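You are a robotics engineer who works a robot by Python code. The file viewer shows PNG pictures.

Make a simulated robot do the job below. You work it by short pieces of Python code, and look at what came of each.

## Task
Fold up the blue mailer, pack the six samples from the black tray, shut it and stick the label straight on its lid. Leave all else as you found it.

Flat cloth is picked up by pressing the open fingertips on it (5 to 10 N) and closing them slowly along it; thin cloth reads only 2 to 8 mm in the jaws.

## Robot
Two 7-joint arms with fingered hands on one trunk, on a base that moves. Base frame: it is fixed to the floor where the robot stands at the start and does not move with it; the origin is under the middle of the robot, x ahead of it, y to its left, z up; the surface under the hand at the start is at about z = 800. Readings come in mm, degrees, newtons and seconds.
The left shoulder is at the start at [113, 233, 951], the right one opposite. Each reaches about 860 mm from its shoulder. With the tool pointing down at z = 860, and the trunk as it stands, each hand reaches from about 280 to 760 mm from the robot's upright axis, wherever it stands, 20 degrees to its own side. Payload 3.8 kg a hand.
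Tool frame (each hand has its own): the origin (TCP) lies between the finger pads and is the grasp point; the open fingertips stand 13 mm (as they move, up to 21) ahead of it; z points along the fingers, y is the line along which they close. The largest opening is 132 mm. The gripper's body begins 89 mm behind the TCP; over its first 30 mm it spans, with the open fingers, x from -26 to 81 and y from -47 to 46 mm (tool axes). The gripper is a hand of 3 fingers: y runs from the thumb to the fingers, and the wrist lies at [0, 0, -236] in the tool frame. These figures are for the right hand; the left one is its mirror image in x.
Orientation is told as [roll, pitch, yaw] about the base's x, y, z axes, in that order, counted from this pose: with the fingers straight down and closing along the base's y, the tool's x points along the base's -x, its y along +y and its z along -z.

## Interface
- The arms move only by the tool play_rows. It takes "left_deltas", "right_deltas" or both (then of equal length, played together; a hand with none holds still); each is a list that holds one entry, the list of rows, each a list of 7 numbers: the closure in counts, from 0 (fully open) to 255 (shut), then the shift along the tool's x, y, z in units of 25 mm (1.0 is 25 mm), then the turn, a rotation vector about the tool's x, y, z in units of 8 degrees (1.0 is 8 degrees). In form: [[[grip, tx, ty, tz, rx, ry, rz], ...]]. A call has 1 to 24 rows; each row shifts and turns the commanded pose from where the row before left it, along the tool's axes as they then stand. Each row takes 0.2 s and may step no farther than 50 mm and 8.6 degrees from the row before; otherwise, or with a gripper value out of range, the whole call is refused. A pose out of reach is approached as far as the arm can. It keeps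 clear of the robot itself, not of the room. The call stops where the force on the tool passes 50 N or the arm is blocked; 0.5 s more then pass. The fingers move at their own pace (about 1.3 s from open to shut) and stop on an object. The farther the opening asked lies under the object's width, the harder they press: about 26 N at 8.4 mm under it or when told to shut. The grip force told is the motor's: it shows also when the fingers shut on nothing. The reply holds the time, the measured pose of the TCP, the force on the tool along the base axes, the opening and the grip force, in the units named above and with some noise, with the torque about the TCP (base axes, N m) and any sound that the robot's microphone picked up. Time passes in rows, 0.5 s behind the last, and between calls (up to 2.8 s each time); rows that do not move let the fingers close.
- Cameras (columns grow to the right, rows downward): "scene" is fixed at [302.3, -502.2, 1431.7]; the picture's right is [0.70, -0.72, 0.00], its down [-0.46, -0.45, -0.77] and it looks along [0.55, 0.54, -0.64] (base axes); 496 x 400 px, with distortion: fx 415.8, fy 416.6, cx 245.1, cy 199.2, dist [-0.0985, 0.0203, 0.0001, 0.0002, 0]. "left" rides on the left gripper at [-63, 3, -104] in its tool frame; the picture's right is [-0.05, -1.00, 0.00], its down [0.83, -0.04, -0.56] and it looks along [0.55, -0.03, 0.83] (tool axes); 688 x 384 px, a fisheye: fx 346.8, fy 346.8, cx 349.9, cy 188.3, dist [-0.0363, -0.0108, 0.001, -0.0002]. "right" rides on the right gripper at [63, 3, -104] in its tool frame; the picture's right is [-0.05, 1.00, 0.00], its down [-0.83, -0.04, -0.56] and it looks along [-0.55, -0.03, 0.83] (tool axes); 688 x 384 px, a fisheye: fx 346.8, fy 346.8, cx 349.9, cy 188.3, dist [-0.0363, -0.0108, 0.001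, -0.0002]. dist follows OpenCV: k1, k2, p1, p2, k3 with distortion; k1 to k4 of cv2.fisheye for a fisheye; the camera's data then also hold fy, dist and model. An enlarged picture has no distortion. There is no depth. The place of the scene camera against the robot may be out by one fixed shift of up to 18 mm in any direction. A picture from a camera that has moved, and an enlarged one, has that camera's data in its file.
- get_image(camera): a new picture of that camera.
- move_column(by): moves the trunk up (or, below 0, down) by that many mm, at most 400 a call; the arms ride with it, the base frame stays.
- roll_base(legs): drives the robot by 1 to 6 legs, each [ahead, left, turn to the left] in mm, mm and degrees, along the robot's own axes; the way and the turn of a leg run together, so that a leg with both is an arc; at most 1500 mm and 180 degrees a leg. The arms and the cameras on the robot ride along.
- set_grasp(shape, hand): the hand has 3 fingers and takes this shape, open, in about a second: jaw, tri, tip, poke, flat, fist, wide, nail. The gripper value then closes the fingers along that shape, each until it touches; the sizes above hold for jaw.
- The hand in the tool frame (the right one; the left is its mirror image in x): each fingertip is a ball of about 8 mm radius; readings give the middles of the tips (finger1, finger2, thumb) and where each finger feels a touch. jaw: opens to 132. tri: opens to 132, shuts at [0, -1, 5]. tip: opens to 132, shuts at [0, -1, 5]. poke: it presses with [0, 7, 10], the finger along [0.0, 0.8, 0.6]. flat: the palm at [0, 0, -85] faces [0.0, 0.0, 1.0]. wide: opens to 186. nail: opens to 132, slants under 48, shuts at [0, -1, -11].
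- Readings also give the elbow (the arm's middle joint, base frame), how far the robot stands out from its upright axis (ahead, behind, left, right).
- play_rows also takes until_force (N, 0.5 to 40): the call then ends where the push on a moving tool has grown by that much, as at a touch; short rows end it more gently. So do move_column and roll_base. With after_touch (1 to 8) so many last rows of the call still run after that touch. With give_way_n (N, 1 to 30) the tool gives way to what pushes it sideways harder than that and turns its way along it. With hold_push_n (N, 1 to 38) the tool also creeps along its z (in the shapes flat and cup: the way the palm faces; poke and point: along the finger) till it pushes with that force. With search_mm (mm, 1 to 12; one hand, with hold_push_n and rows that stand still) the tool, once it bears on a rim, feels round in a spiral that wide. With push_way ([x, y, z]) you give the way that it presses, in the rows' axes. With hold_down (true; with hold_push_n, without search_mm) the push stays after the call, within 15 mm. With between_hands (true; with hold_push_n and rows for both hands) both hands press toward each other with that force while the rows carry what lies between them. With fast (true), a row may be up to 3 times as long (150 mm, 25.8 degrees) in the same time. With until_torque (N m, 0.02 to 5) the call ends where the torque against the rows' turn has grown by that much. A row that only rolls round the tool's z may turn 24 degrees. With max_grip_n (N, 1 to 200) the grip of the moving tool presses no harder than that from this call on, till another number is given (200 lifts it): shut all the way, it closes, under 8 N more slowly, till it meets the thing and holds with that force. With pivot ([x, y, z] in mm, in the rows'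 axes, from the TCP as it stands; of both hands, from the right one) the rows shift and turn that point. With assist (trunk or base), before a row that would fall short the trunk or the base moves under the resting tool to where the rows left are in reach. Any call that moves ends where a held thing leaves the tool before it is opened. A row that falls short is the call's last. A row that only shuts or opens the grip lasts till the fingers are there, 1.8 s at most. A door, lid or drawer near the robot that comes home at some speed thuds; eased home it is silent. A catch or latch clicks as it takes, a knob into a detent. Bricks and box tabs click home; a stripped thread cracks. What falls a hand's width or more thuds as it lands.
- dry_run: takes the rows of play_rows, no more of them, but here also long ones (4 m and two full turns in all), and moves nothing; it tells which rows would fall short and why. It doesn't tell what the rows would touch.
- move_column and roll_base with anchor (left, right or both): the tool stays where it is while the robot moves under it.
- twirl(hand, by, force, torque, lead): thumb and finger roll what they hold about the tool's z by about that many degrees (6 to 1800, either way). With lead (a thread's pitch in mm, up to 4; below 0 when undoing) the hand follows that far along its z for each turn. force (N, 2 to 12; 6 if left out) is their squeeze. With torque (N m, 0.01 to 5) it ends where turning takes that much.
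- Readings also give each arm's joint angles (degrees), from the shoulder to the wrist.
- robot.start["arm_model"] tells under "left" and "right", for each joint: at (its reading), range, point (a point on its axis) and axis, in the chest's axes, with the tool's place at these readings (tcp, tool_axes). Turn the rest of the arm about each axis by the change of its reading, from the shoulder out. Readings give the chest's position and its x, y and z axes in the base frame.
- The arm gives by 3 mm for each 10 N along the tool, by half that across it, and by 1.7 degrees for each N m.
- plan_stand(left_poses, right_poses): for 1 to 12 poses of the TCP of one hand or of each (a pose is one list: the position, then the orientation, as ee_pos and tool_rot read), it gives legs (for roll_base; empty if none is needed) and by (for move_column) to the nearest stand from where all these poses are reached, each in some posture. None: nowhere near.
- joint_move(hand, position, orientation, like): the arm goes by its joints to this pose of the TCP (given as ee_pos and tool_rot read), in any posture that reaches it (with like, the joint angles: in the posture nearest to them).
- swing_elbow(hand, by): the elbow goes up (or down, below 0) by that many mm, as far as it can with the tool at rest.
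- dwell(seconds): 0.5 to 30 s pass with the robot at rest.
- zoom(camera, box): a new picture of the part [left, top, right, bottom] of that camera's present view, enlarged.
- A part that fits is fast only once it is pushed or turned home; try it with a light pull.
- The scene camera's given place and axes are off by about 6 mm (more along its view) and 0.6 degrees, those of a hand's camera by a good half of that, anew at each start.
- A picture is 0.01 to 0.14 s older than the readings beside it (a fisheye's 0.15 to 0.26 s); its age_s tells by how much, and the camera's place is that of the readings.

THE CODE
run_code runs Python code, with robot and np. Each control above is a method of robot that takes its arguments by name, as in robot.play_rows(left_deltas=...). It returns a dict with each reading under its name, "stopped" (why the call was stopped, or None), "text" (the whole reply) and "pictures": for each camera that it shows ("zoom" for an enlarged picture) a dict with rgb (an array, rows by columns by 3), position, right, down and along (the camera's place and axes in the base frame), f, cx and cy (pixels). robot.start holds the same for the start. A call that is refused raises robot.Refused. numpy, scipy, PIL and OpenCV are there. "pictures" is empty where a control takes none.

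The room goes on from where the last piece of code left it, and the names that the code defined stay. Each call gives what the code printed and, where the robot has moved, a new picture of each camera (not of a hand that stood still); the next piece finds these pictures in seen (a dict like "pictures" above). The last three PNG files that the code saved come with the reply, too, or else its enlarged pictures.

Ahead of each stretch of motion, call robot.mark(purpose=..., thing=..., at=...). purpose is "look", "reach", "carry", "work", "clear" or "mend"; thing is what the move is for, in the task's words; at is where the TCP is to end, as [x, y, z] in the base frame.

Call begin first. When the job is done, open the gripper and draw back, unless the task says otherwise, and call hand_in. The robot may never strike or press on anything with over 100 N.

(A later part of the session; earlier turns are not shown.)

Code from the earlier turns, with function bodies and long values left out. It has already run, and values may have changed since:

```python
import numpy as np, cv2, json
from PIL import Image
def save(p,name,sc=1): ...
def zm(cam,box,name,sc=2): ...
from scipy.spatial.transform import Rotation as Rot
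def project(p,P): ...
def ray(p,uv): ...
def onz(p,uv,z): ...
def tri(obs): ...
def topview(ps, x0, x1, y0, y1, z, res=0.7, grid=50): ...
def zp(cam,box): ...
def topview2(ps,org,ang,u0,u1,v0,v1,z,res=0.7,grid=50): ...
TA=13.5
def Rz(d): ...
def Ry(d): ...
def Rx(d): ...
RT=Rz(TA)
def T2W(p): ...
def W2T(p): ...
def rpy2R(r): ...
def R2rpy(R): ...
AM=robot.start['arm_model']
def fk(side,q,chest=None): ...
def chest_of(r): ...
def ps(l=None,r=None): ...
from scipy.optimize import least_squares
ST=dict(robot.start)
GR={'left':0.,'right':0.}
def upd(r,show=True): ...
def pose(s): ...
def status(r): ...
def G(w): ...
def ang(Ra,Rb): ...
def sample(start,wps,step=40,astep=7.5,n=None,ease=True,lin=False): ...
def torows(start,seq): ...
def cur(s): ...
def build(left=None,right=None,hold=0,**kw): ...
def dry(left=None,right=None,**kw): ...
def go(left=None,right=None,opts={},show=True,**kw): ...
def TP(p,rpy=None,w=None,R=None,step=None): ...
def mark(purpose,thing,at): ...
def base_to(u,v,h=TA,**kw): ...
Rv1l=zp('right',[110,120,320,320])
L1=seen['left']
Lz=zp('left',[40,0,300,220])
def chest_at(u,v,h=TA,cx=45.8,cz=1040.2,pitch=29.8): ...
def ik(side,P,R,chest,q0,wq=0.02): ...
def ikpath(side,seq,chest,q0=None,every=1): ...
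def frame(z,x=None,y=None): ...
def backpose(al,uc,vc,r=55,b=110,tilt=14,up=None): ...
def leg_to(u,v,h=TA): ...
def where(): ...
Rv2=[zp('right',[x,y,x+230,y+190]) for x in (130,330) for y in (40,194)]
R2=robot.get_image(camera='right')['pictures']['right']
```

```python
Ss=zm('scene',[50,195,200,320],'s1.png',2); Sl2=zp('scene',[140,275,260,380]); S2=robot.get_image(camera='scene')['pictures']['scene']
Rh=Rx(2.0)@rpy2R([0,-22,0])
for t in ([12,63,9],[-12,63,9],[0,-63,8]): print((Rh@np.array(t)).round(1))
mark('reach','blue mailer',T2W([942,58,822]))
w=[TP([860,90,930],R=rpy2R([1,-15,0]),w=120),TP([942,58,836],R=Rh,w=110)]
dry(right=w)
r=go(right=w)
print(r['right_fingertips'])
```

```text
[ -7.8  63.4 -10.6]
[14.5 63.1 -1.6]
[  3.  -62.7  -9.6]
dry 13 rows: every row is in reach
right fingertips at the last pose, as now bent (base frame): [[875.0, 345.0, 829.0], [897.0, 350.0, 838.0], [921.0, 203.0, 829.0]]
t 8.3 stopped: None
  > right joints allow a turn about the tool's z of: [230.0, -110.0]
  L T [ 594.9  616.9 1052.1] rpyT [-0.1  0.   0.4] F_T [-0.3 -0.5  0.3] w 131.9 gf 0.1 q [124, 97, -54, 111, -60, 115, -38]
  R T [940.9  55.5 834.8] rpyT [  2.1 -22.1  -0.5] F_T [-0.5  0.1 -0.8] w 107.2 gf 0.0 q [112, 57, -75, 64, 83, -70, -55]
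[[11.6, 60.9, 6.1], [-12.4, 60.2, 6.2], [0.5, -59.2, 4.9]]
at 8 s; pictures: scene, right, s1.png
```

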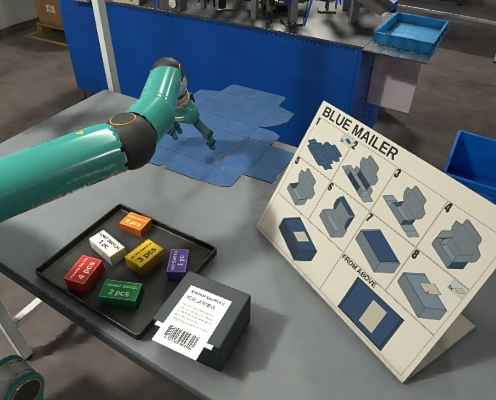

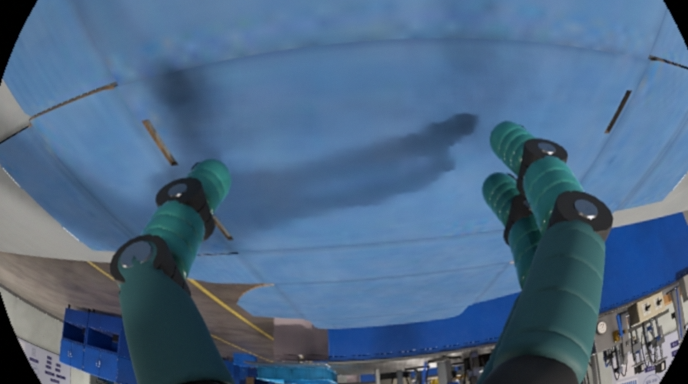

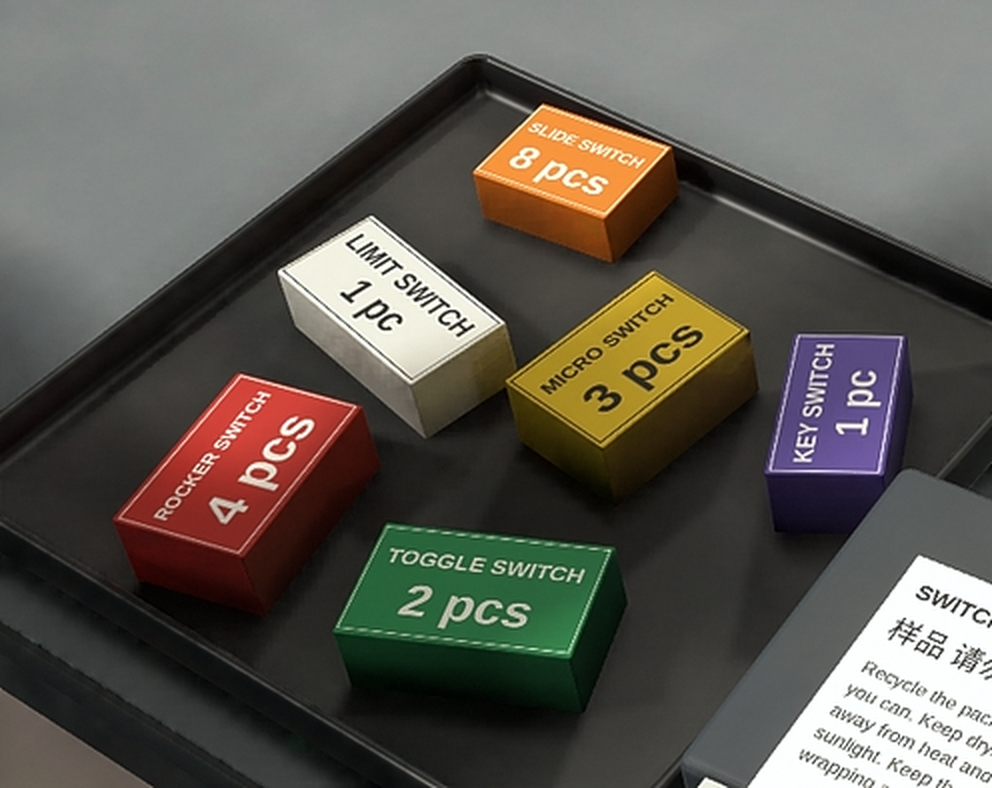

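```python
def tips(s):
    P,R=pose(s); return np.array([W2T(P+R@np.array(t)) for t in ST[s+'_fingertips']])
def rel(s,d,w=None,dR=None,step=None):
    P,R=pose(s); o=(P+T2W(d),R if dR is None else RT@dR@RT.T@R,GR[s] if w is None else G(w))
    return o if step is None else o+(step,)
mark('work','blue mailer',T2W([942,56,817]))
r=go(right=[rel('right',[0,0,-26])],step=3,ease=False,opts=dict(until_force=4))
print(tips('right').round(1)); print(r['text'])
```

```text
t 10.5 stopped: stopped in row 9 (right hand): the force on the tool changed by as much as was asked; the commanded pose now lies on the row's line, as far along as the tool got
  > right_touch: [[15.6, 67.4, 12.8], -, -]
  > right joints allow a turn about the tool's z of: [230.0, -110.0]
  > stopped in row 9 (right hand): the force on the tool changed by as much as was asked; the commanded pose now lies on the row's line, as far along as the tool got
  L T [ 594.8  616.9 1052.1] rpyT [-0.1  0.   0.4] F_T [ 0.2 -0.1 -0.8] w 131.9 gf 0.1 q [123, 98, -55, 112, -61, 115, -38]
  R T [940.1  58.  819.5] rpyT [  2.2 -22.1  -0.7] F_T [-1.3  0.4  0.4] w 108.4 gf 0.0 q [110, 56, -76, 64, 82, -68, -55]
[[931.5 121.2 812.7]
 [953.2 120.9 821.3]
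 [941.4  -5.8 814. ]]
clock: 10.5
left_ee_pos: [434.4, 738.7, 1052.1]
left_tool_rot: [-0.1, 0.0, 13.9]
left_contact_force: [0.2, -0.1, -0.8]
left_torque: [0.0, -0.04, -0.03]
left_gripper_width: 131.9
left_finger_force: 0.1
left_shape: jaw
left_fingertips: [[-12.0, 74.4, 5.3], [11.3, 73.9, 4.7], [-0.6, -74.7, 3.3]]
left_joint angles: [122.9, 97.6, -54.8, 111.6, -60.6, 114.6, -38.4]
left_elbow: [209.2, 878.1, 1149.0]
right_ee_pos: [900.6, 275.9, 819.5]
right_tool_rot: [2.2, -22.1, 12.8]
right_contact_force: [-1.4, 0.1, 0.4]
right_torque: [0.04, 0.02, 0.05]
right_gripper_width: 108.4
right_finger_force: 0.0
right_shape: jaw
right_fingertips: [[11.3, 62.9, 5.2], [-12.1, 62.9, 5.4], [0.2, -64.0, 3.4]]
right_touch: [[15.6, 67.4, 12.8], -, -]
right_joint angles: [110.2, 56.1, -76.0, 63.7, 82.2, -67.5, -54.6]
right_elbow: [589.2, 52.2, 1055.2]
right joints allow a turn about the tool's z of: [230.0, -110.0]
trunk travel left (down, up): [-344.0, 138.0]
robot x, y, heading: [127.2, 324.8, 13.7]
stands out: [765.0, 280.0, 585.0, 446.0]
chest position: [170.6, 336.0, 1043.1]
chest axes: [[0.8439, 0.2105, -0.4934], [-0.242, 0.9703, 0.0], [0.4788, 0.1194, 0.8698]]
stopped in row 9 (right hand): the force on the tool changed by as much as was asked; the commanded pose now lies on the row's line, as far along as the tool got
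at 10 s; pictures: scene, right
```

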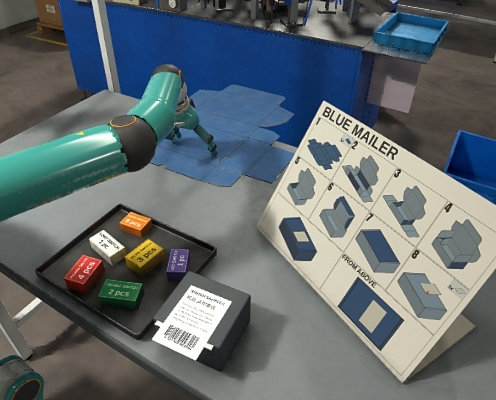

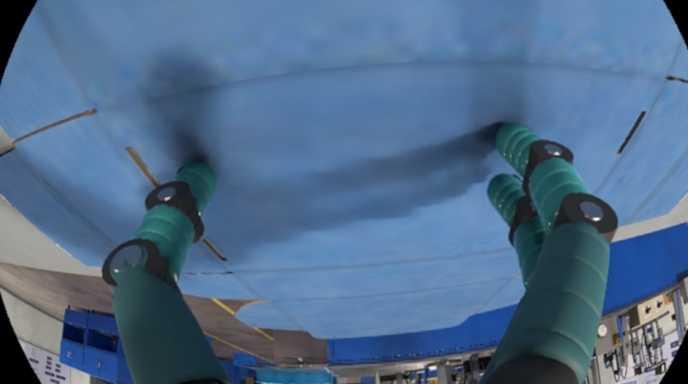

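```python
def way(s,d): return [float(x) for x in pose(s)[1].T@T2W(d)]
def still(s,n,w=None): 
    g=GR[s] if w is None else G(w); GR[s]=g
    return [[[g,0,0,0,0,0,0] for _ in range(n)]]
mark('carry','blue mailer',T2W([810,228,817]))
seq,rows=build(right=[rel('right',[-30,80,0]),rel('right',[-130,170,0])],step=22)
rows=still('right',4)[0]+rows['right']
r=upd(robot.play_rows(right_deltas=[rows],hold_push_n=9,push_way=way('right',[0,0,-1]),hold_down=True))
print(tips('right').round(1))
```

```text
t 13.9 stopped: None
  > right_touch: [[15.2, 69.0, 13.3], -, [5.2, -71.3, 12.8]]
  > right joints allow a turn about the tool's z of: [220.0, -160.0]
  L T [ 594.5  616.8 1052.3] rpyT [-0.1  0.   0.4] F_T [-0.  -0.2  0.7] w 131.9 gf 0.1 q [123, 98, -55, 112, -61, 115, -38]
  R T [812.4 225.8 817. ] rpyT [  1.9 -22.6  -0.7] F_T [ 3.4 -1.7  8.6] w 111.0 gf 0.1 q [112, 50, -76, 96, 70, -78, -15]
[[802.9 289.1 809.7]
 [825.6 288.7 818.6]
 [813.5 161.9 811.8]]
at 14 s; pictures: scene, right
```

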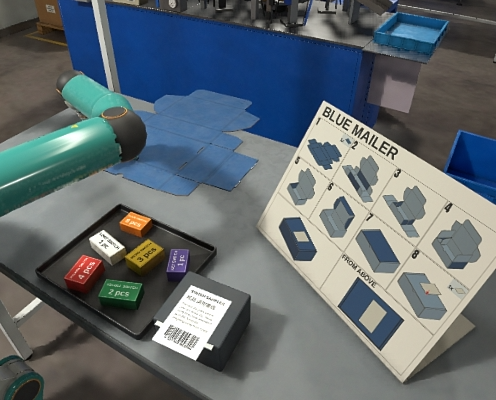

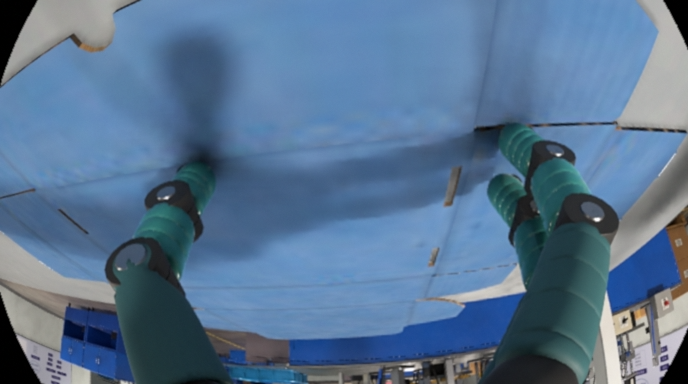

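```python
tiles=[zp('scene',[x,y,x+110,y+88]) for x in (80,170) for y in (75,130)]
Image.fromarray(topview2([seen['scene']]+tiles,(0,0),TA,600,1350,-200,600,803,res=0.8)).save('top.png')
Image.fromarray(topview2([seen['right']],(0,0),TA,700,1100,-50,450,803,res=0.6)).save('topR.png')
```

```text
at 14 s; pictures: top.png, topR.png
```

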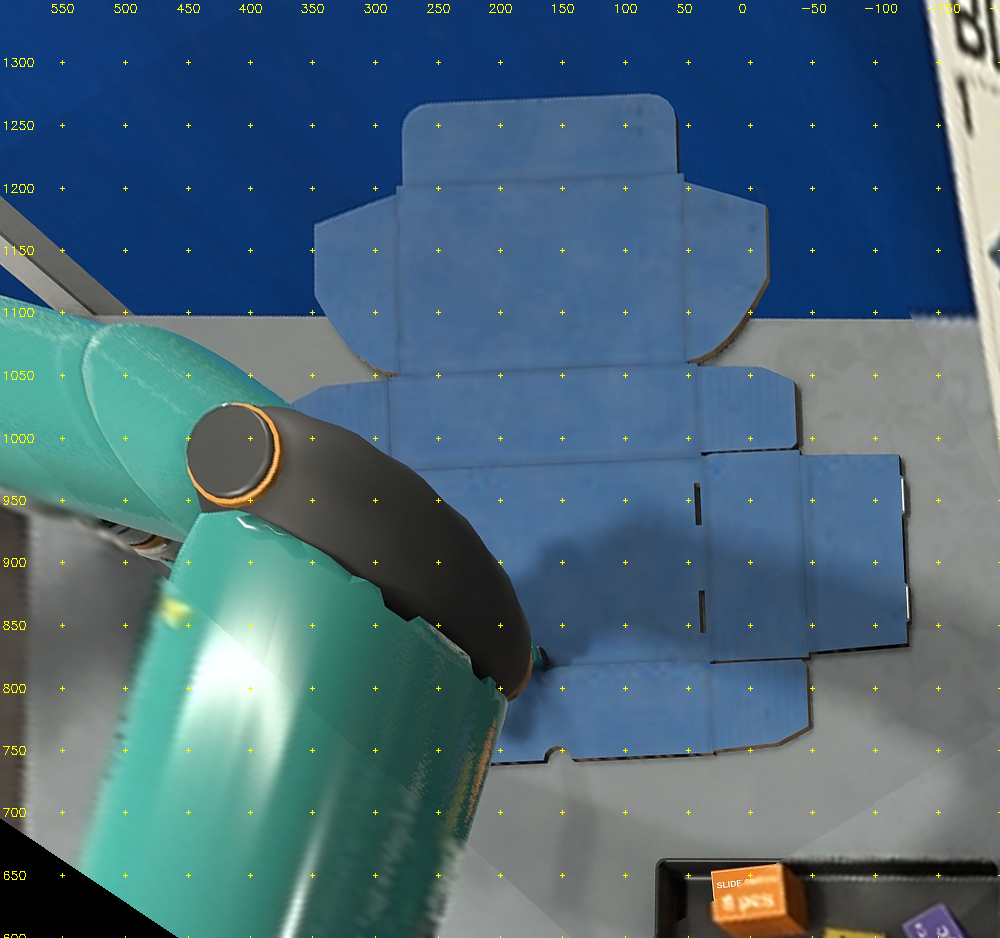

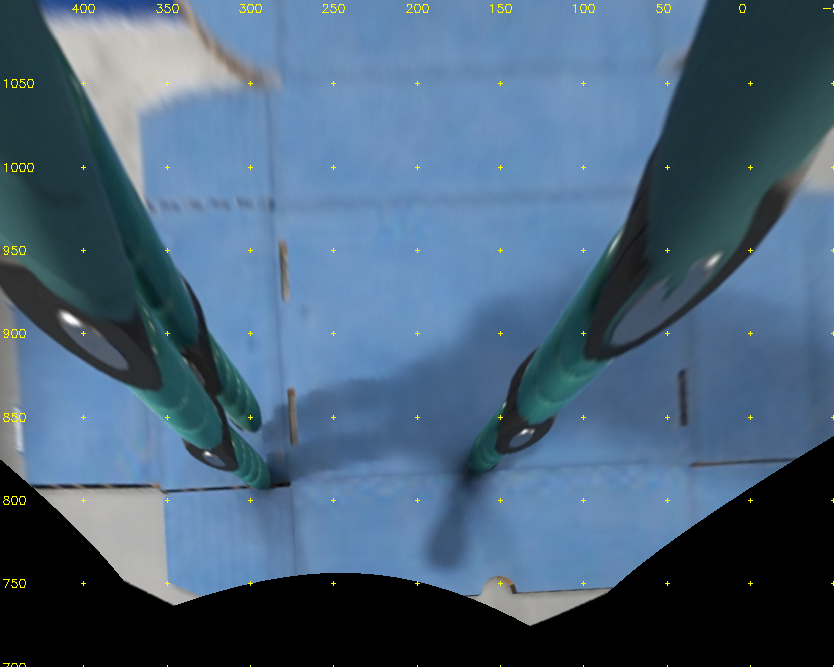

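```python
mark('mend','blue mailer',T2W([862,158,815]))
r=go(right=[rel('right',[12,-15,22],w=132)],step=25,show=False)
r=upd(robot.set_grasp(shape='wide',hand='right'),False); GR['right']=0
print(r['right_fingertips'],r['right_gripper_width'])
ft=np.array(r['right_fingertips'])
def level(ft,pitch,yaw):
    best=min(np.arange(-6,6,.1),key=lambda ro:abs(((Rz(yaw)@Rx(ro)@rpy2R([0,pitch,0]))@(ft[0]-ft[2]))[2]))
    return Rz(yaw)@Rx(best)@rpy2R([0,pitch,0])
Rh=level(ft,-18,2.7); print((ft@Rh.T).round(1))
zt=(ft@Rh.T)[:,2].min()
r=go(right=[TP([866,157,812-zt+6],R=Rh,w=132)],step=30)
print(tips('right').round(1))
a=zm('right',[480,100,660,280],'r1.png',1)
```

```text
[[11.9, 101.2, -12.3], [-12.1, 101.0, -12.2], [0.1, -101.2, -14.6]] 185.1
[[ -19.9  100.1   11. ]
 [   3.   100.8   18.3]
 [   0.2 -101.7   10.8]]
t 16.8 stopped: None
  > right joints allow a turn about the tool's z of: [210.0, -130.0]
  L T [ 594.9  616.9 1052.1] rpyT [-0.1  0.   0.4] F_T [ 0.1 -0.1 -0.6] w 131.9 gf 0.1 q [123, 98, -55, 112, -61, 115, -38]
  R T [863.8 154.4 806.6] rpyT [  1.8 -18.1   2.1] F_T [-0.7  0.2  0.3] w 185.2 gf 0.1 q [109, 54, -74, 82, 77, -75, -37]
[[844.  254.5 817.6]
 [866.4 255.7 823.8]
 [864.   52.4 818.4]]
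at 17 s; pictures: scene, right, r1.png
```

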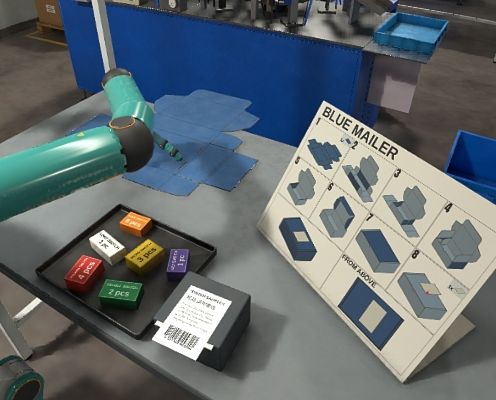

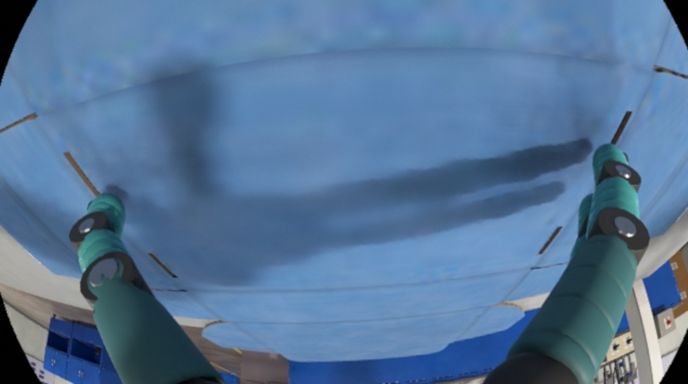

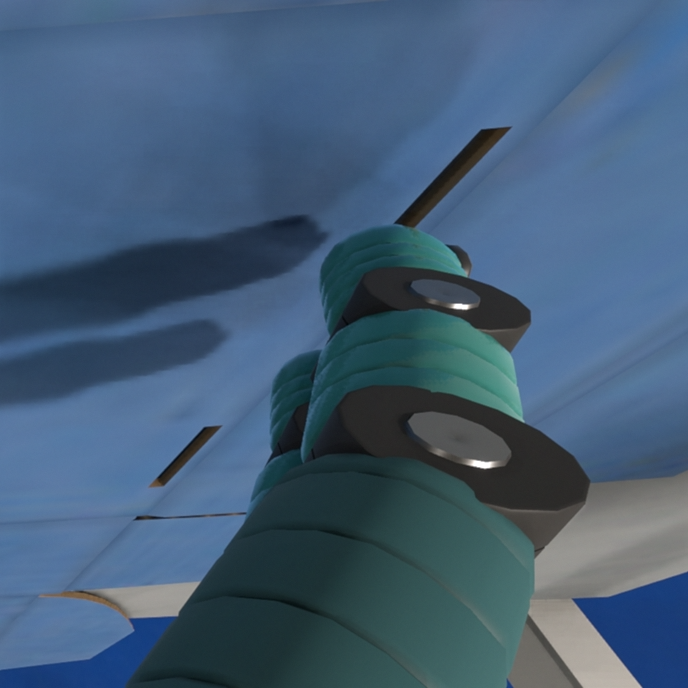

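```python
mark('carry','blue mailer',T2W([850,215,800]))
seq,rows=build(right=[rel('right',[-15,60,0])],step=12)
rows=still('right',7)[0]+rows['right']
r=upd(robot.play_rows(right_deltas=[rows],hold_push_n=9,push_way=way('right',[0,0,-1]),hold_down=True))
print(tips('right').round(1), r['right_fingertips'])
```

```text
t 20.1 stopped: None
  > right_touch: [[13.4, 99.6, -6.8], -, [1.8, -103.4, -10.2]]
  > right joints allow a turn about the tool's z of: [270.0, -140.0]
  L T [ 594.3  616.5 1052.4] rpyT [-0.1  0.   0.4] F_T [ 0.7  0.8 -1.1] w 131.9 gf 0.0 q [123, 98, -55, 112, -61, 115, -38]
  R T [851.4 213.3 798.7] rpyT [  2.1 -18.3   2. ] F_T [ 1.1 -2.9  8.2] w 185.1 gf 0.1 q [110, 47, -74, 82, 74, -76, -30]
[[831.6 312.6 809.9]
 [853.9 314.5 816.4]
 [851.6 111.3 810. ]] [[12.0, 100.4, -12.1], [-11.3, 101.5, -11.2], [-0.3, -101.5, -15.5]]
at 20 s; pictures: scene, right
```

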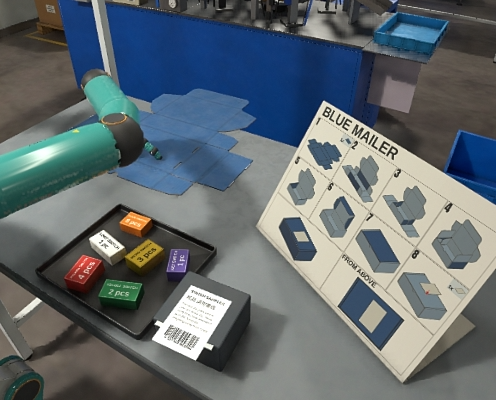

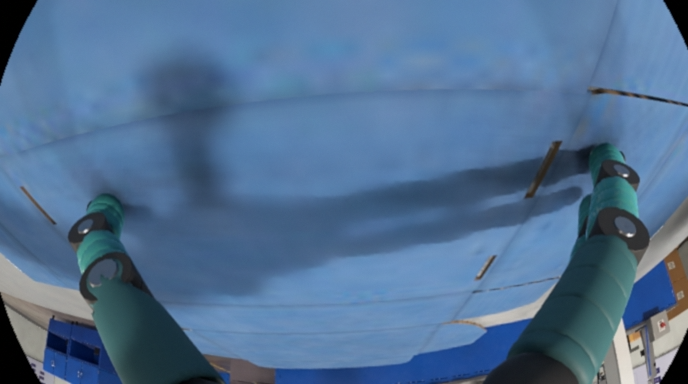

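```python
ZT=801.0  # table top
def Hm(p,ax,deg):
    R=Rot.from_rotvec(np.array(ax,float)*np.radians(deg)).as_matrix(); M=np.eye(4); M[:3,:3]=R; M[:3,3]=np.array(p)-R@np.array(p,float); return M
def panels(A,zh=3.0):
    g=lambda k:A.get(k,0.); out={}
    I=np.eye(4)
    out['base']=(I,[(-80,-126.3),(80,-126.3),(80,126.3),(-80,126.3)])
    MF=Hm([-80,0,zh],[0,1,0],g('F')); MB=Hm([80,0,zh],[0,-1,0],g('B'))
    out['F']=(MF,[(-80,-123.5),(-155,-123.5),(-155,-11),(-146,-6),(-144,0),(-146,6),(-155,11),(-155,123.5),(-80,123.5)])
    out['B']=(MB,[(80,-123.5),(155,-123.5),(155,123.5),(80,123.5)])
    ML=MB@Hm([155,0,zh],[0,-1,0],g('lid')); out['lid']=(ML,[(155,-114.5),(309,-114.5),(309,114.5),(155,114.5)])
    out['tuck']=(ML@Hm([309,0,zh],[0,-1,0],g('tuck')),[(309,-110),(356,-110),(370,-104),(376,-90),(376,90),(370,104),(356,110),(309,110)])
    for s,n in((1,'L'),(-1,'R')):
        out['eF'+n]=(MF@Hm([0,s*123.5,zh],[s,0,0],g('eF'+n)),[(-83.5,s*123.5),(-83.5,s*197),(-87,s*201.5),(-138,s*201.5),(-150,s*177),(-153,s*123.5)])
        out['eB'+n]=(MB@Hm([0,s*123.5,zh],[s,0,0],g('eB'+n)),[(83.5,s*123.5),(83.5,s*197),(87,s*201.5),(138,s*201.5),(150,s*177),(153,s*123.5)])
        MO=Hm([0,s*126.3,zh],[s,0,0],g('o'+n)); out['o'+n]=(MO,[(-82,s*126.3),(82,s*126.3),(82,s*202.6),(-82,s*202.6)])
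        MS=MO@Hm([0,s*202.6,zh],[s,0,0],g('i'+n)/2); out['s'+n]=(MS,[(-78,s*202.6),(78,s*202.6),(78,s*208.8),(-78,s*208.8)])
        MI=MS@Hm([0,s*208.8,zh],[s,0,0],g('i'+n)/2); out['i'+n]=(MI,[(-78,s*208.8),(78,s*208.8),(75.5,s*282.6),(57,s*282.6),(57,s*285.6),(28,s*285.6),(28,s*282.6),(-28,s*282.6),(-28,s*285.6),(-57,s*285.6),(-57,s*282.6),(-75.5,s*282.6)])
        out['w'+n]=(ML@Hm([0,s*114.5,zh],[s,0,0],g('w'+n)),[(155,s*114.5),(158,s*130),(170,s*146),(190,s*162),(222,s*180.5),(280,s*180.5),(303,s*114.5)])
        for k,(a0,a1) in enumerate(((26,59),(-59,-26))): out['slot%s%d'%(n,k)]=(I,[(a0,s*118),(a1,s*118),(a1,s*122.5),(a0,s*122.5)])
    return out
def B2T(A,p): return np.array([A['u'],A['v'],ZT+A.get('z',0)])+np.array(p,float)@(Rz(A['yaw'])@Ry(A.get('pitch',0))@Rx(A.get('roll',0))).T
def T2B(A,p): return (np.array(p,float)-np.array([A['u'],A['v'],ZT+A.get('z',0)]))@(Rz(A['yaw'])@Ry(A.get('pitch',0))@Rx(A.get('roll',0)))
def ppt(A,name,ab,z=3.0):
    M=panels(A)[name][0]; return B2T(A,(M@np.array([ab[0],ab[1],z,1]))[:3])
def overlay(p,A,sc=1,name=None,only=None,z=3.0):
    im=cv2.resize(p['rgb'],None,fx=sc,fy=sc,interpolation=cv2.INTER_CUBIC).copy()
    for n,(M,poly) in panels(A).items():
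        if only and n not in only: continue
        q=np.array([list(x)+[z,1] for x in poly+[poly[0]]],float); q=np.concatenate([np.linspace(a,b,8) for a,b in zip(q[:-1],q[1:])])
        W=B2T(A,(q@M.T)[:,:3])@RT.T; uv=(project(p,W)+.5)*sc-.5
        for a,b in zip(uv[:-1],uv[1:]):
            if max(abs(a).max(),abs(b).max())<4000: cv2.line(im,tuple(np.round(a*8).astype(int).tolist()),tuple(np.round(b*8).astype(int).tolist()),(255,255,0),1,cv2.LINE_AA,3)
    if name: Image.fromarray(im).save(name)
    return im
def fit(A,free,obs,z=3.0):
    # obs: (pic, panel, (a,b[,z]), (px,py))
    def f(x):
        B=dict(A,**dict(zip(free,x))); res=[]
        for p,n,ab,uv in obs:
            W=T2W(ppt(B,n,ab,ab[2] if len(ab)>2 else z)); d=W-np.array(p['position']); w=ray(p,uv); res+=list(d-w*(d@w))
        return res
    o=least_squares(f,[A.get(k,0.) for k in free]); B=dict(A,**{k:round(float(x),1) for k,x in zip(free,o.x)})
    print({k:B[k] for k in free},'res',np.linalg.norm(o.fun.reshape(-1,3),axis=1).round(1)); return B
Rp=seen['right']
BX=dict(u=890,v=180,yaw=2.7)
BX=fit(BX,['u','v','yaw'],[(Rp,'base',(-59,120.2),(557,142)),(Rp,'base',(-26,120.2),(530,197)),(Rp,'base',(26,120.2),(493,256)),(Rp,'base',(59,120.2),(478,279)),(Rp,'base',(-59,-120.2),(22,187)),(Rp,'base',(-26,-120.2),(54,224))])
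overlay(Rp,BX,1.5,'o1.png'); overlay(zp('scene',[90,70,270,210]),BX,1.6,'o2.png');
```

```text
{'u': 894.2, 'v': 172.2, 'yaw': 2.6} res [1.1 1.  1.3 1.1 3.1 2.3]
at 20 s; pictures: o1.png, o2.png
```

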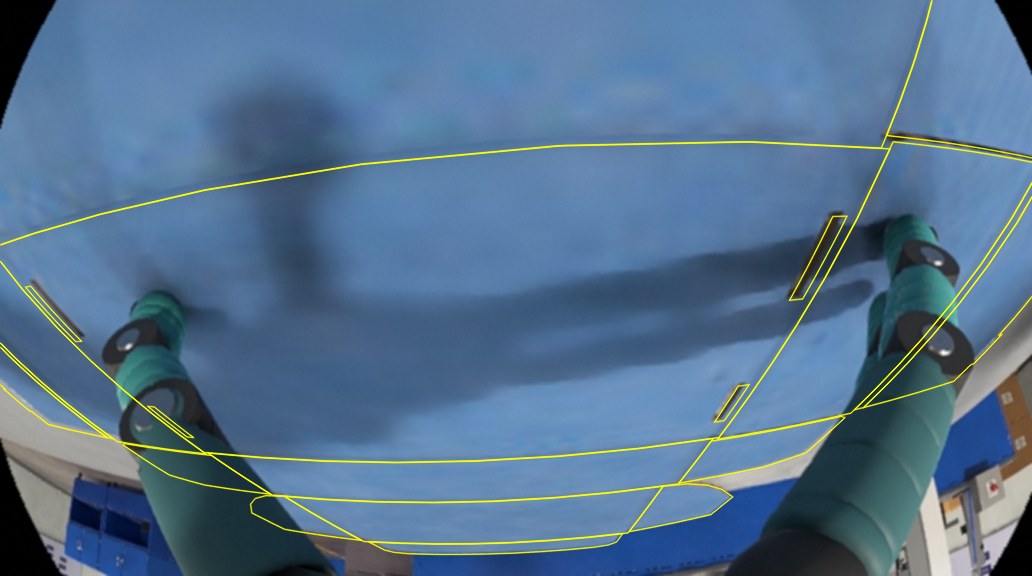

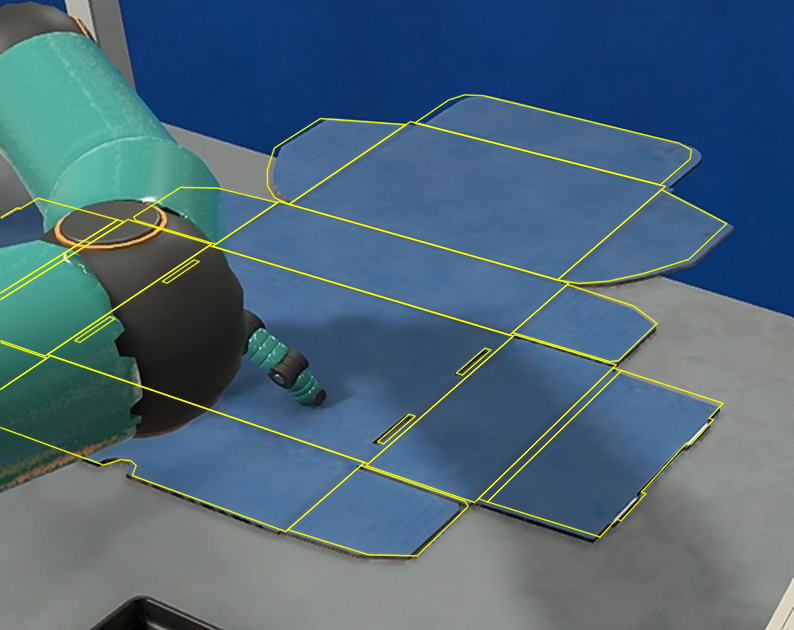

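```python
mark('mend','blue mailer',T2W([825,245,817]))
Rh=Rz(2.6)@Rx(1.5)@rpy2R([0,-22,0])
nail=np.array([15.2,72,13.3])
tgt=B2T(BX,[-74,140,3]); Pt=tgt-Rh@nail
r=go(right=[TP(Pt+[8,-8,14],R=Rh,w=132)],step=25,show=False)
r=upd(robot.set_grasp(shape='jaw',hand='right'),False); GR['right']=0
nail=np.array([15.2,80,13.3]); Pt=tgt-Rh@nail
r=go(right=[TP(Pt+[0,0,2],R=Rh,w=132)],step=25,show=False)
mark('carry','blue mailer',T2W(Pt+[-75,75,0]))
seq,rows=build(right=[rel('right',[-18,3,0],step=7),rel('right',[-75,65,0])],step=16)
rows=still('right',4)[0]+rows['right']
r=upd(robot.play_rows(right_deltas=[rows],hold_push_n=8,push_way=way('right',[0,0,-1]),hold_down=True))
print(tips('right').round(1))
```

```text
t 25.7 stopped: None
  > right_touch: [[14.8, 75.8, 10.6], -, [4.2, -79.3, 11.0]]
  > right joints allow a turn about the tool's z of: [200.0, -170.0]
  L T [ 594.9  616.  1051.7] rpyT [-0.1  0.   0.4] F_T [-0.3 -0.1 -0.2] w 131.9 gf 0.1 q [123, 98, -55, 112, -61, 115, -38]
  R T [753.1 292.2 816.5] rpyT [  1.8 -22.1   1.3] F_T [ 1.3 -2.4  8.5] w 131.7 gf 0.2 q [112, 42, -74, 102, 67, -86, -5]
[[741.7 365.9 808.9]
 [763.5 366.5 818.4]
 [757.3 216.8 810.7]]
at 26 s; pictures: scene, right
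```

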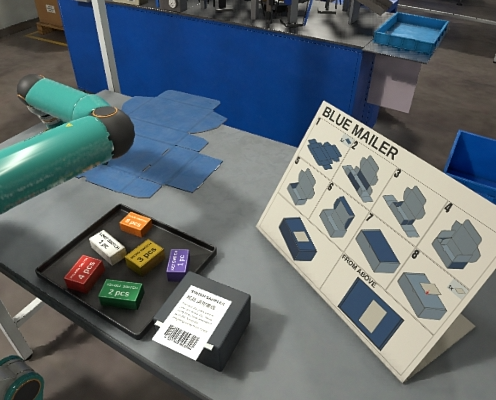

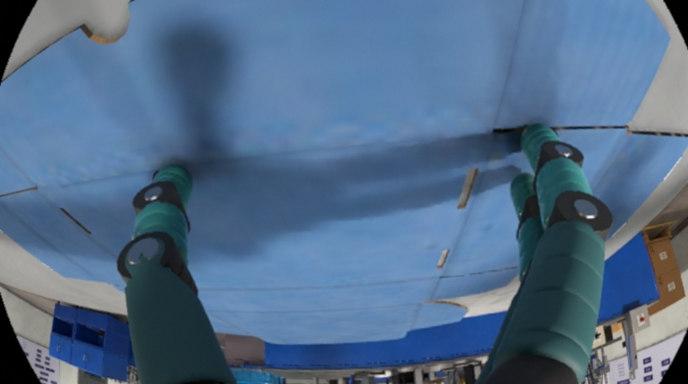

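```python
Rp=seen['right']
BX=fit(BX,['u','v','yaw'],[(Rp,'base',(-59,120.2),(473,169)),(Rp,'base',(-26,120.2),(461,208)),(Rp,'base',(26,120.2),(446,250)),(Rp,'base',(59,120.2),(440,267)),(Rp,'base',(-59,-120.2),(62,209)),(Rp,'base',(-26,-120.2),(91,234))])
print(T2B(BX,tips('right')).round(1))
for n,ab in (('eFR',(-150,-177)),('eFR',(-138,-201)),('iR',(-75,-283))): print(n,ppt(BX,n,ab).round())
```

```text
{'u': 840.9, 'v': 233.7, 'yaw': 5.0} res [1.1 0.8 1.  0.8 2.9 2.8]
[[-87.3 140.3   7.9]
 [-65.5 139.1  17.4]
 [-84.8  -9.6   9.7]]
eFR [707.  44. 804.]
eFR [721.  21. 804.]
iR [791. -55. 804.]
at 26 s; pictures: none, as the robot has not moved
```

```python
mark('carry','blue mailer',T2W([650,466,817]))
r=upd(robot.roll_base(legs=[leg_to(97,460)])); where()
```

```text
t 28.1 stopped: None
  > right_touch: [[15.1, 77.6, 10.1], -, [3.8, -80.0, 10.8]]
  L T [ 494.3  788.8 1052. ] rpyT [-0.1  0.  -0.1] F_T [0.2 0.1 0.5] w 131.9 gf 0.0 q [123, 98, -55, 112, -61, 115, -38]
  R T [648.1 465.7 817.2] rpyT [  1.5 -22.    0.9] F_T [ 0.5 -0.1  9.2] w 131.7 gf 0.0 q [112, 42, -74, 102, 67, -86, -5]
robot T [ 97.3 467.5] -0.1 chest [ 141.  465. 1043.]
at 28 s; pictures: scene, right, left
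```

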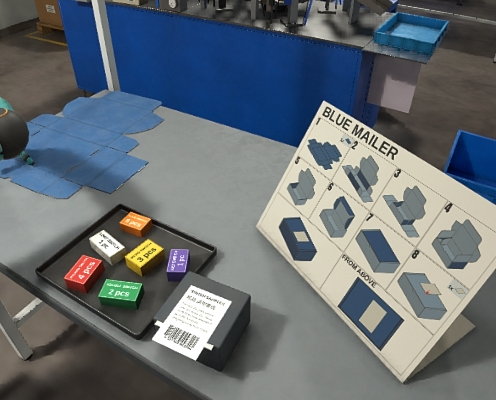

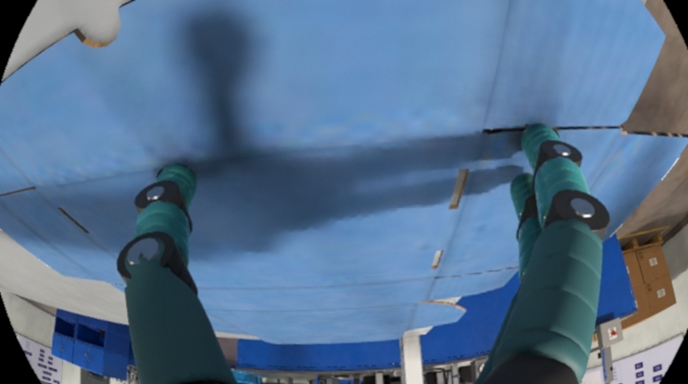

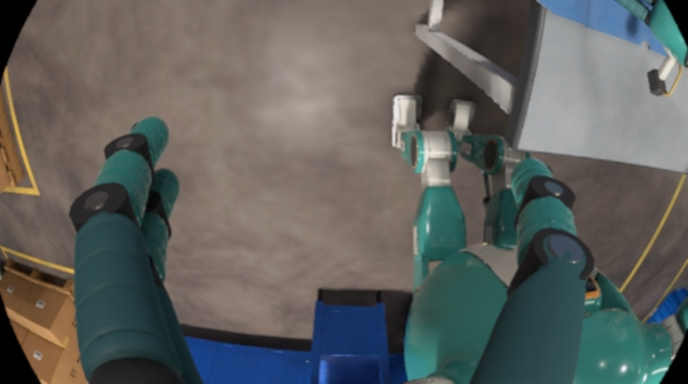

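```python
Rp=seen['right']
BX=fit(BX,['u','v','yaw'],[(Rp,'base',(-59,120.2),(464,170)),(Rp,'base',(-26,120.2),(453,208)),(Rp,'base',(26,120.2),(439,251)),(Rp,'base',(59,120.2),(434,268)),(Rp,'base',(-59,-120.2),(59,208)),(Rp,'base',(-26,-120.2),(88,233))])
print(tips('right').round(1))
mark('carry','blue mailer',T2W([500,478,817]))
w=[rel('right',[-150,14,0],dR=Rz(7))]
dry(right=w,step=20)
r=go(right=w,step=20,opts=dict(hold_push_n=8,push_way=way('right',[0,0,-1]),hold_down=True))
print(tips('right').round(1))
```

```text
{'u': 735.5, 'v': 400.5, 'yaw': 4.2} res [0.7 0.8 1.1 0.1 1.6 1.7]
[[636.4 539.3 810.3]
 [659.2 540.  818.7]
 [651.9 391.5 810.9]]
dry 9 rows: every row is in reach
right fingertips at the last pose, as now bent (base frame): [[337.0, 647.0, 809.0], [358.0, 655.0, 818.0], [403.0, 514.0, 810.0]]
t 30.4 stopped: None
  > right_touch: [[15.8, 77.8, 11.3], -, [4.7, -81.6, 10.8]]
  > right joints allow a turn about the tool's z of: [170.0, -200.0]
  L T [ 494.6  788.9 1051.8] rpyT [-0.1  0.  -0.2] F_T [-0.6  1.3 -0.7] w 131.9 gf 0.0 q [123, 98, -55, 112, -61, 115, -38]
  R T [500.5 479.3 817. ] rpyT [  1.5 -22.5   7.7] F_T [ 3.3 -0.2  9.3] w 131.8 gf 0.0 q [111, 39, -73, 129, 65, -96, 15]
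[[480.2 551.  810. ]
 [502.7 554.4 818.6]
 [512.8 405.4 811.5]]
at 30 s; pictures: scene, right
```

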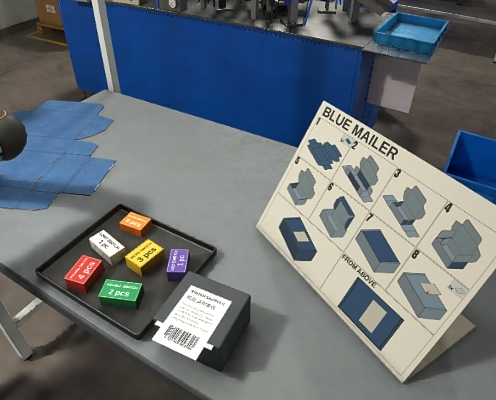

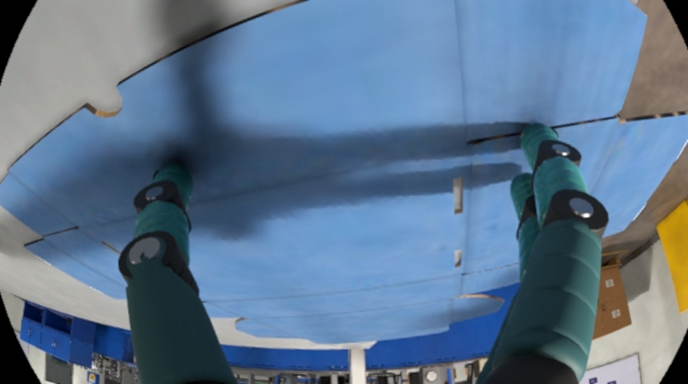

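```python
Rp=seen['right']
BX=fit(BX,['u','v','yaw'],[(Rp,'base',(-59,120.2),(457,178)),(Rp,'base',(-26,120.2),(458,213)),(Rp,'base',(26,120.2),(458,251)),(Rp,'base',(59,120.2),(458,267)),(Rp,'base',(-59,-120.2),(103,242)),(Rp,'F',(-144,0),(121,105))])
print(T2B(BX,tips('right')).round(1))
for n,ab in (('B',(80,123)),('B',(155,123)),('F',(-155,123)),('F',(-155,60)),('F',(-80,123)),('iR',(-75,-283))): print(n,ab,ppt(BX,n,ab).round())
overlay(Rp,BX,1.5,'o1.png'); overlay(zp('scene',[0,80,170,216]),BX,1.6,'o2.png');
```

```text
{'u': 615.9, 'v': 442.3, 'yaw': 20.6} res [2.9 2.2 1.1 0.5 4.2 5.1]
[[ -88.8  149.5    9. ]
 [ -66.5  144.7   17.6]
 [-109.5    1.7   10.5]]
B (80, 123) [648. 586. 804.]
B (155, 123) [718. 612. 804.]
F (-155, 123) [428. 503. 804.]
F (-155, 60) [450. 444. 804.]
F (-80, 123) [498. 529. 804.]
iR (-75, -283) [645. 151. 804.]
at 30 s; pictures: o1.png, o2.png
```

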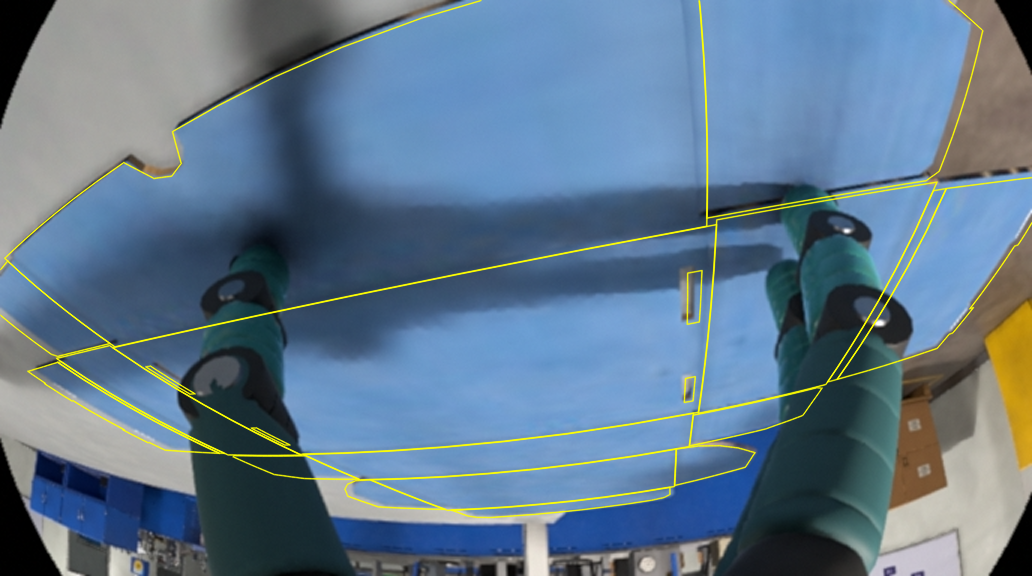

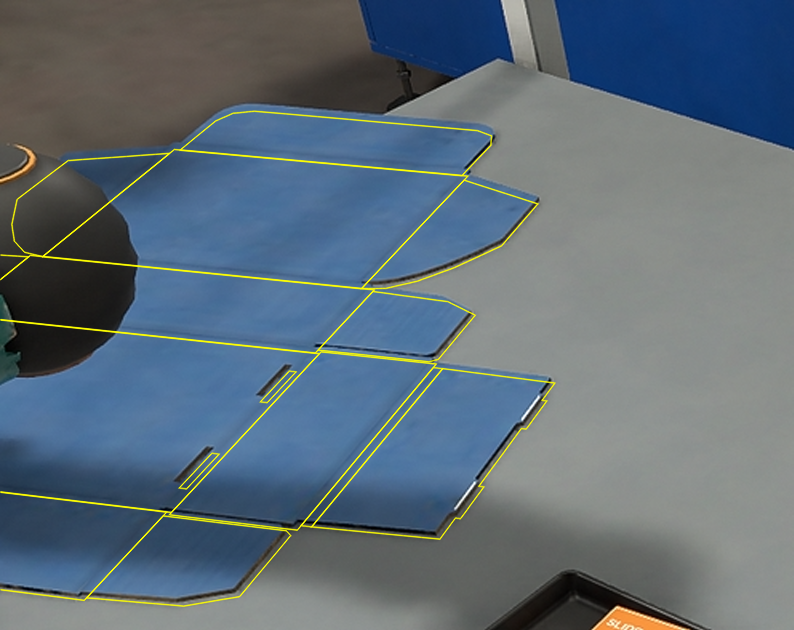

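```python
from matplotlib.path import Path as MPath
```

```text
Traceback (most recent call last):
  File "code28", line 2, in <module>
    from matplotlib.path import Path as MPath
ModuleNotFoundError: No module named 'matplotlib'
at 30 s; pictures: none, as the robot has not moved
```

```python
def hand_spheres(side,w,zt=5):
    sg=1 if side=='right' else -1; S=[]; y=w/2+8
    for nm,x,s in(('f+',12,1),('f-',-12,1),('th',0,-1)):
        for t in np.linspace(0,1,9):
            bul=(5+7*(1-min(w,132)/132))*4*t*(1-t)*0.7
            S.append((x*(1.2-.2*t),s*(34+(y-34)*t+bul),-85+(85+zt)*t,11.5-3.5*t,nm+('tip' if t>.8 else '')))
    for z in(-99,-112,-126):
        for x in(-14,14):
            for yy in(-32,-11,11,32): S.append((x,yy,z,14,'palm'))
    for z,rr in((-150,36),(-175,40),(-200,44),(-236,52)): S.append((0,0,z,rr,'wrist'))
    for x,yy,z,rr in((68,-7,-108,17),(68,9,-108,17),(72,0,-122,14),(45,0,-130,10),(60,0,-150,6)): S.append((sg*x,yy,z,rr,'cam'))
    return np.array([s[:3] for s in S],float),np.array([s[3] for s in S],float),[s[4] for s in S]
def W_of(g): return 132*(1-g/255.)
def hand_T(side,ps,q=None):
    C,r,n=hand_spheres(side,W_of(ps[2])); C=(ps[0]+C@ps[1].T)@RT
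    if q is not None:
        pts=fk(side,q,chest_of(ST))[2]@RT; ex=np.linspace(pts[5],pts[3],7)[1:]; up=np.linspace(pts[3],pts[1],6)[1:]
        C=np.r_[C,ex,up]; r=np.r_[r,[50]*6,[58]*5]; n=n+['fore']*6+['upper']*5
    return C,r,n
def polydist(Q,poly):
    P=np.array(poly,float); A=P; B=np.roll(P,-1,0); D=B-A
    t=np.clip(((Q[:,None]-A)*D).sum(-1)/(D*D).sum(-1),0,1); d=np.linalg.norm(Q[:,None]-(A+t[...,None]*D),axis=-1).min(1)
    y=Q[:,1:2]; x=Q[:,0:1]
    cr=((A[:,1]>y)!=(B[:,1]>y))&(x<(D[:,0])*(y-A[:,1])/np.where(D[:,1]==0,1e-9,D[:,1])+A[:,0])
    return np.where(cr.sum(1)%2==1,0,d)
def clear(side,ps,A,q=None,lim=12,other=None):
    C,r,n=hand_T(side,ps,q); Cb=T2B(A,C); out=[]
    for k,(M,poly) in panels(A).items():
        if k.startswith('slot'): continue
        L=(Cb-M[:3,3])@M[:3,:3]; d=np.hypot(polydist(L[:,:2],poly),L[:,2]-1.5)-1.5-r
        for grp in (['tip' in x for x in n],['tip' not in x for x in n]):
            dd=np.where(grp,d,1e9); i=dd.argmin()
            if dd[i]<lim: out.append('%s/%s %.0f'%(k,n[i],dd[i]))
    d=np.linalg.norm(np.maximum(np.maximum(np.array([389,-900,770])-C,C-np.array([1099,573,ZT])),0),axis=1)-r; i=d.argmin()
    if d[i]<lim: out.append('table/%s %.0f'%(n[i],d[i]))
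    if other is not None:
        C2,r2,n2=other; D=np.linalg.norm(C[:,None]-C2,axis=-1)-r[:,None]-r2; i,j=np.unravel_index(D.argmin(),D.shape)
        if D[i,j]<30: out.append('HAND %s/%s %.0f'%(n[i],n2[j],D[i,j]))
    return out
def RB(A): return Rz(A['yaw'])
def BP(A,p,R,w,pt=(0,0,0),step=None):
    "pose with tool point pt at box point p; R in box axes"
    RTt=RB(A)@R; return TP(B2T(A,p)-RTt@np.array(pt,float),R=RTt,w=w,step=step)
def check(side,poses,As,other=None,lim=12,q=None):
    q=ST[side+'_joint angles'] if q is None else q
    if isinstance(As,dict): As=[As]*len(poses)
    for i,(ps,A) in enumerate(zip(poses,As)):
        q,e,ea=ik(side,ps[0],ps[1],chest_of(ST),q)
        print(i,T2B(A,W2T(ps[0])).round(),('IK %.0f/%.0f'%(e,ea) if e>1 or ea>1 else ''),q.round().astype(int).tolist(),clear(side,ps,A,q,lim,other))
    return q
def backp(A,al,r=58,b=112,tilt=14,off=0):
    a_=np.radians(al); d=np.array([np.cos(a_),0,np.sin(a_)]); n=np.array([-np.sin(a_),0,np.cos(a_)])
    up=np.interp(al,[0,90],[0,20])
    z=np.array([0,-1.,0])+np.tan(np.radians(tilt))*n-np.tan(np.radians(up))*d
    return BP(A,np.array([80,b,3])+r*d-(11+off)*n,frame(z,x=n),0,pt=(12,8,5))
Rhold=Rx(1.5)@rpy2R([0,-25,0])
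holdR=BP(BX,[-35,-25,11],Rhold,110,pt=(6,0,5))
als=[0,20,40,60,80,100,110,120,130]
qh=check('right',[holdR]*4,[dict(BX,B=a) for a in (100,110,120,130)],lim=30)
pre=[BP(BX,[150,330,0],frame([0,-1,-.35],x=[0,0,1]),30),backp(BX,0,b=215,off=35),backp(BX,0,off=12)]
seq=sample(cur('left'),pre,step=60,astep=15)
q=check('left',seq,BX,lim=20)
q=check('left',[backp(BX,a) for a in als],[dict(BX,B=a) for a in als],other=hand_T('right',holdR,qh),q=q)
```

```text
0 [-32. -25.  18.]  [106, 59, -72, 124, 65, -78, -19] ['base/f+tip -1', 'base/f+ 18', 'F/f+tip 29', 'table/f+tip 2']
1 [-32. -25.  18.]  [106, 59, -72, 124, 65, -78, -19] ['base/f+tip -1', 'base/f+ 18', 'F/f+tip 29', 'table/f+tip 2']
2 [-32. -25.  18.]  [106, 59, -72, 124, 65, -78, -19] ['base/f+tip -1', 'base/f+ 18', 'F/f+tip 29', 'tuck/wrist 17', 'table/f+tip 2']
3 [-32. -25.  18.]  [106, 59, -72, 124, 65, -78, -19] ['base/f+tip -1', 'base/f+ 18', 'F/f+tip 29', 'lid/wrist -2', 'tuck/wrist -31', 'table/f+tip 2']
0 [ 16. 371. 235.]  [120, 99, -57, 110, -59, 111, -37] []
1 [ 32. 376. 204.]  [114, 102, -60, 105, -56, 104, -36] []
2 [ 48. 378. 173.]  [109, 103, -64, 99, -51, 98, -34] []
3 [ 64. 376. 144.]  [104, 103, -68, 94, -44, 91, -33] []
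4 [ 80. 371. 115.]  [99, 102, -72, 90, -36, 85, -31] []
5 [ 96. 364.  87.]  [93, 101, -75, 86, -27, 79, -31] []
6 [112. 355.  60.]  [88, 99, -77, 83, -17, 73, -30] []
7 [128. 344.  33.]  [82, 96, -79, 81, -6, 67, -29] []
8 [145. 333.   8.]  [77, 93, -79, 80, 5, 61, -29] []
9 [155. 309. -21.]  [69, 84, -75, 72, 17, 65, -37] []
10 [149. 254. -49.]  [65, 69, -71, 62, 23, 72, -45] []
11 [146. 198. -55.]  [65, 58, -69, 55, 26, 75, -48] []
12 [146. 143. -45.]  [68, 55, -69, 59, 26, 68, -49] []
13 [146. 114. -33.]  [70, 54, -68, 61, 26, 64, -49] ['B/f+tip 12', 'B/f+ 18', 'lid/f+tip 18', 'eBL/f+tip 14', 'eBL/f+ 16', 'wL/f+tip 18', 'table/f-tip 13']
0 [146. 114. -21.]  [71, 55, -68, 64, 27, 62, -49] ['B/f+tip 0', 'B/f+ 7', 'lid/f+tip 10', 'eBL/f+tip 2', 'eBL/f+ 4', 'wL/f+tip 10', 'table/f-tip 9']
1 [150. 113.   3.]  [76, 55, -69, 56, 18, 70, -57] ['B/f+tip -0', 'B/f+ 8', 'lid/f+tip 10', 'eBL/f+tip 2', 'eBL/f+ 4', 'wL/f+tip 10']
2 [146. 113.  27.]  [81, 58, -69, 57, 9, 71, -67] ['B/f+tip -0', 'B/f+ 8', 'lid/f+tip 10', 'eBL/f+tip 2', 'eBL/f+ 4', 'wL/f+tip 10']
3 [134. 112.  48.]  [85, 64, -69, 67, -1, 65, -77] ['B/f+tip -0', 'B/f+ 9', 'lid/f+tip 10', 'eBL/f+tip 2', 'eBL/f+ 4', 'wL/f+tip 10']
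4 [115. 112.  64.]  [88, 72, -69, 81, -11, 54, -84] ['B/f+tip 0', 'B/f+ 9', 'lid/f+tip 10', 'eBL/f+tip 2', 'eBL/f+ 4', 'wL/f+tip 10']
5 [ 92. 111.  72.]  [89, 79, -69, 97, -21, 39, -90] ['B/f+tip -0', 'B/f+ 9', 'lid/f+tip 10', 'eBL/f+tip 2', 'eBL/f+ 4', 'wL/f+tip 10']
6 [ 80. 111.  73.]  [88, 82, -69, 105, -25, 31, -94] ['B/f+tip -0', 'B/f+ 9', 'lid/f+tip 10', 'eBL/f+tip 2', 'eBL/f+ 4', 'wL/f+tip 10']
7 [ 68. 111.  72.]  [88, 85, -69, 112, -31, 23, -97] ['B/f+tip -0', 'B/f+ 9', 'lid/f+tip 10', 'eBL/f+tip 2', 'eBL/f+ 4', 'wL/f+tip 10']
8 [ 56. 111.  69.]  [89, 87, -72, 118, -38, 14, -99] ['B/f+tip -0', 'B/f+ 9', 'lid/f+tip 10', 'eBL/f+tip 2', 'eBL/f+ 4', 'wL/f+tip 10']
at 30 s; pictures: none, as the robot has not moved
```

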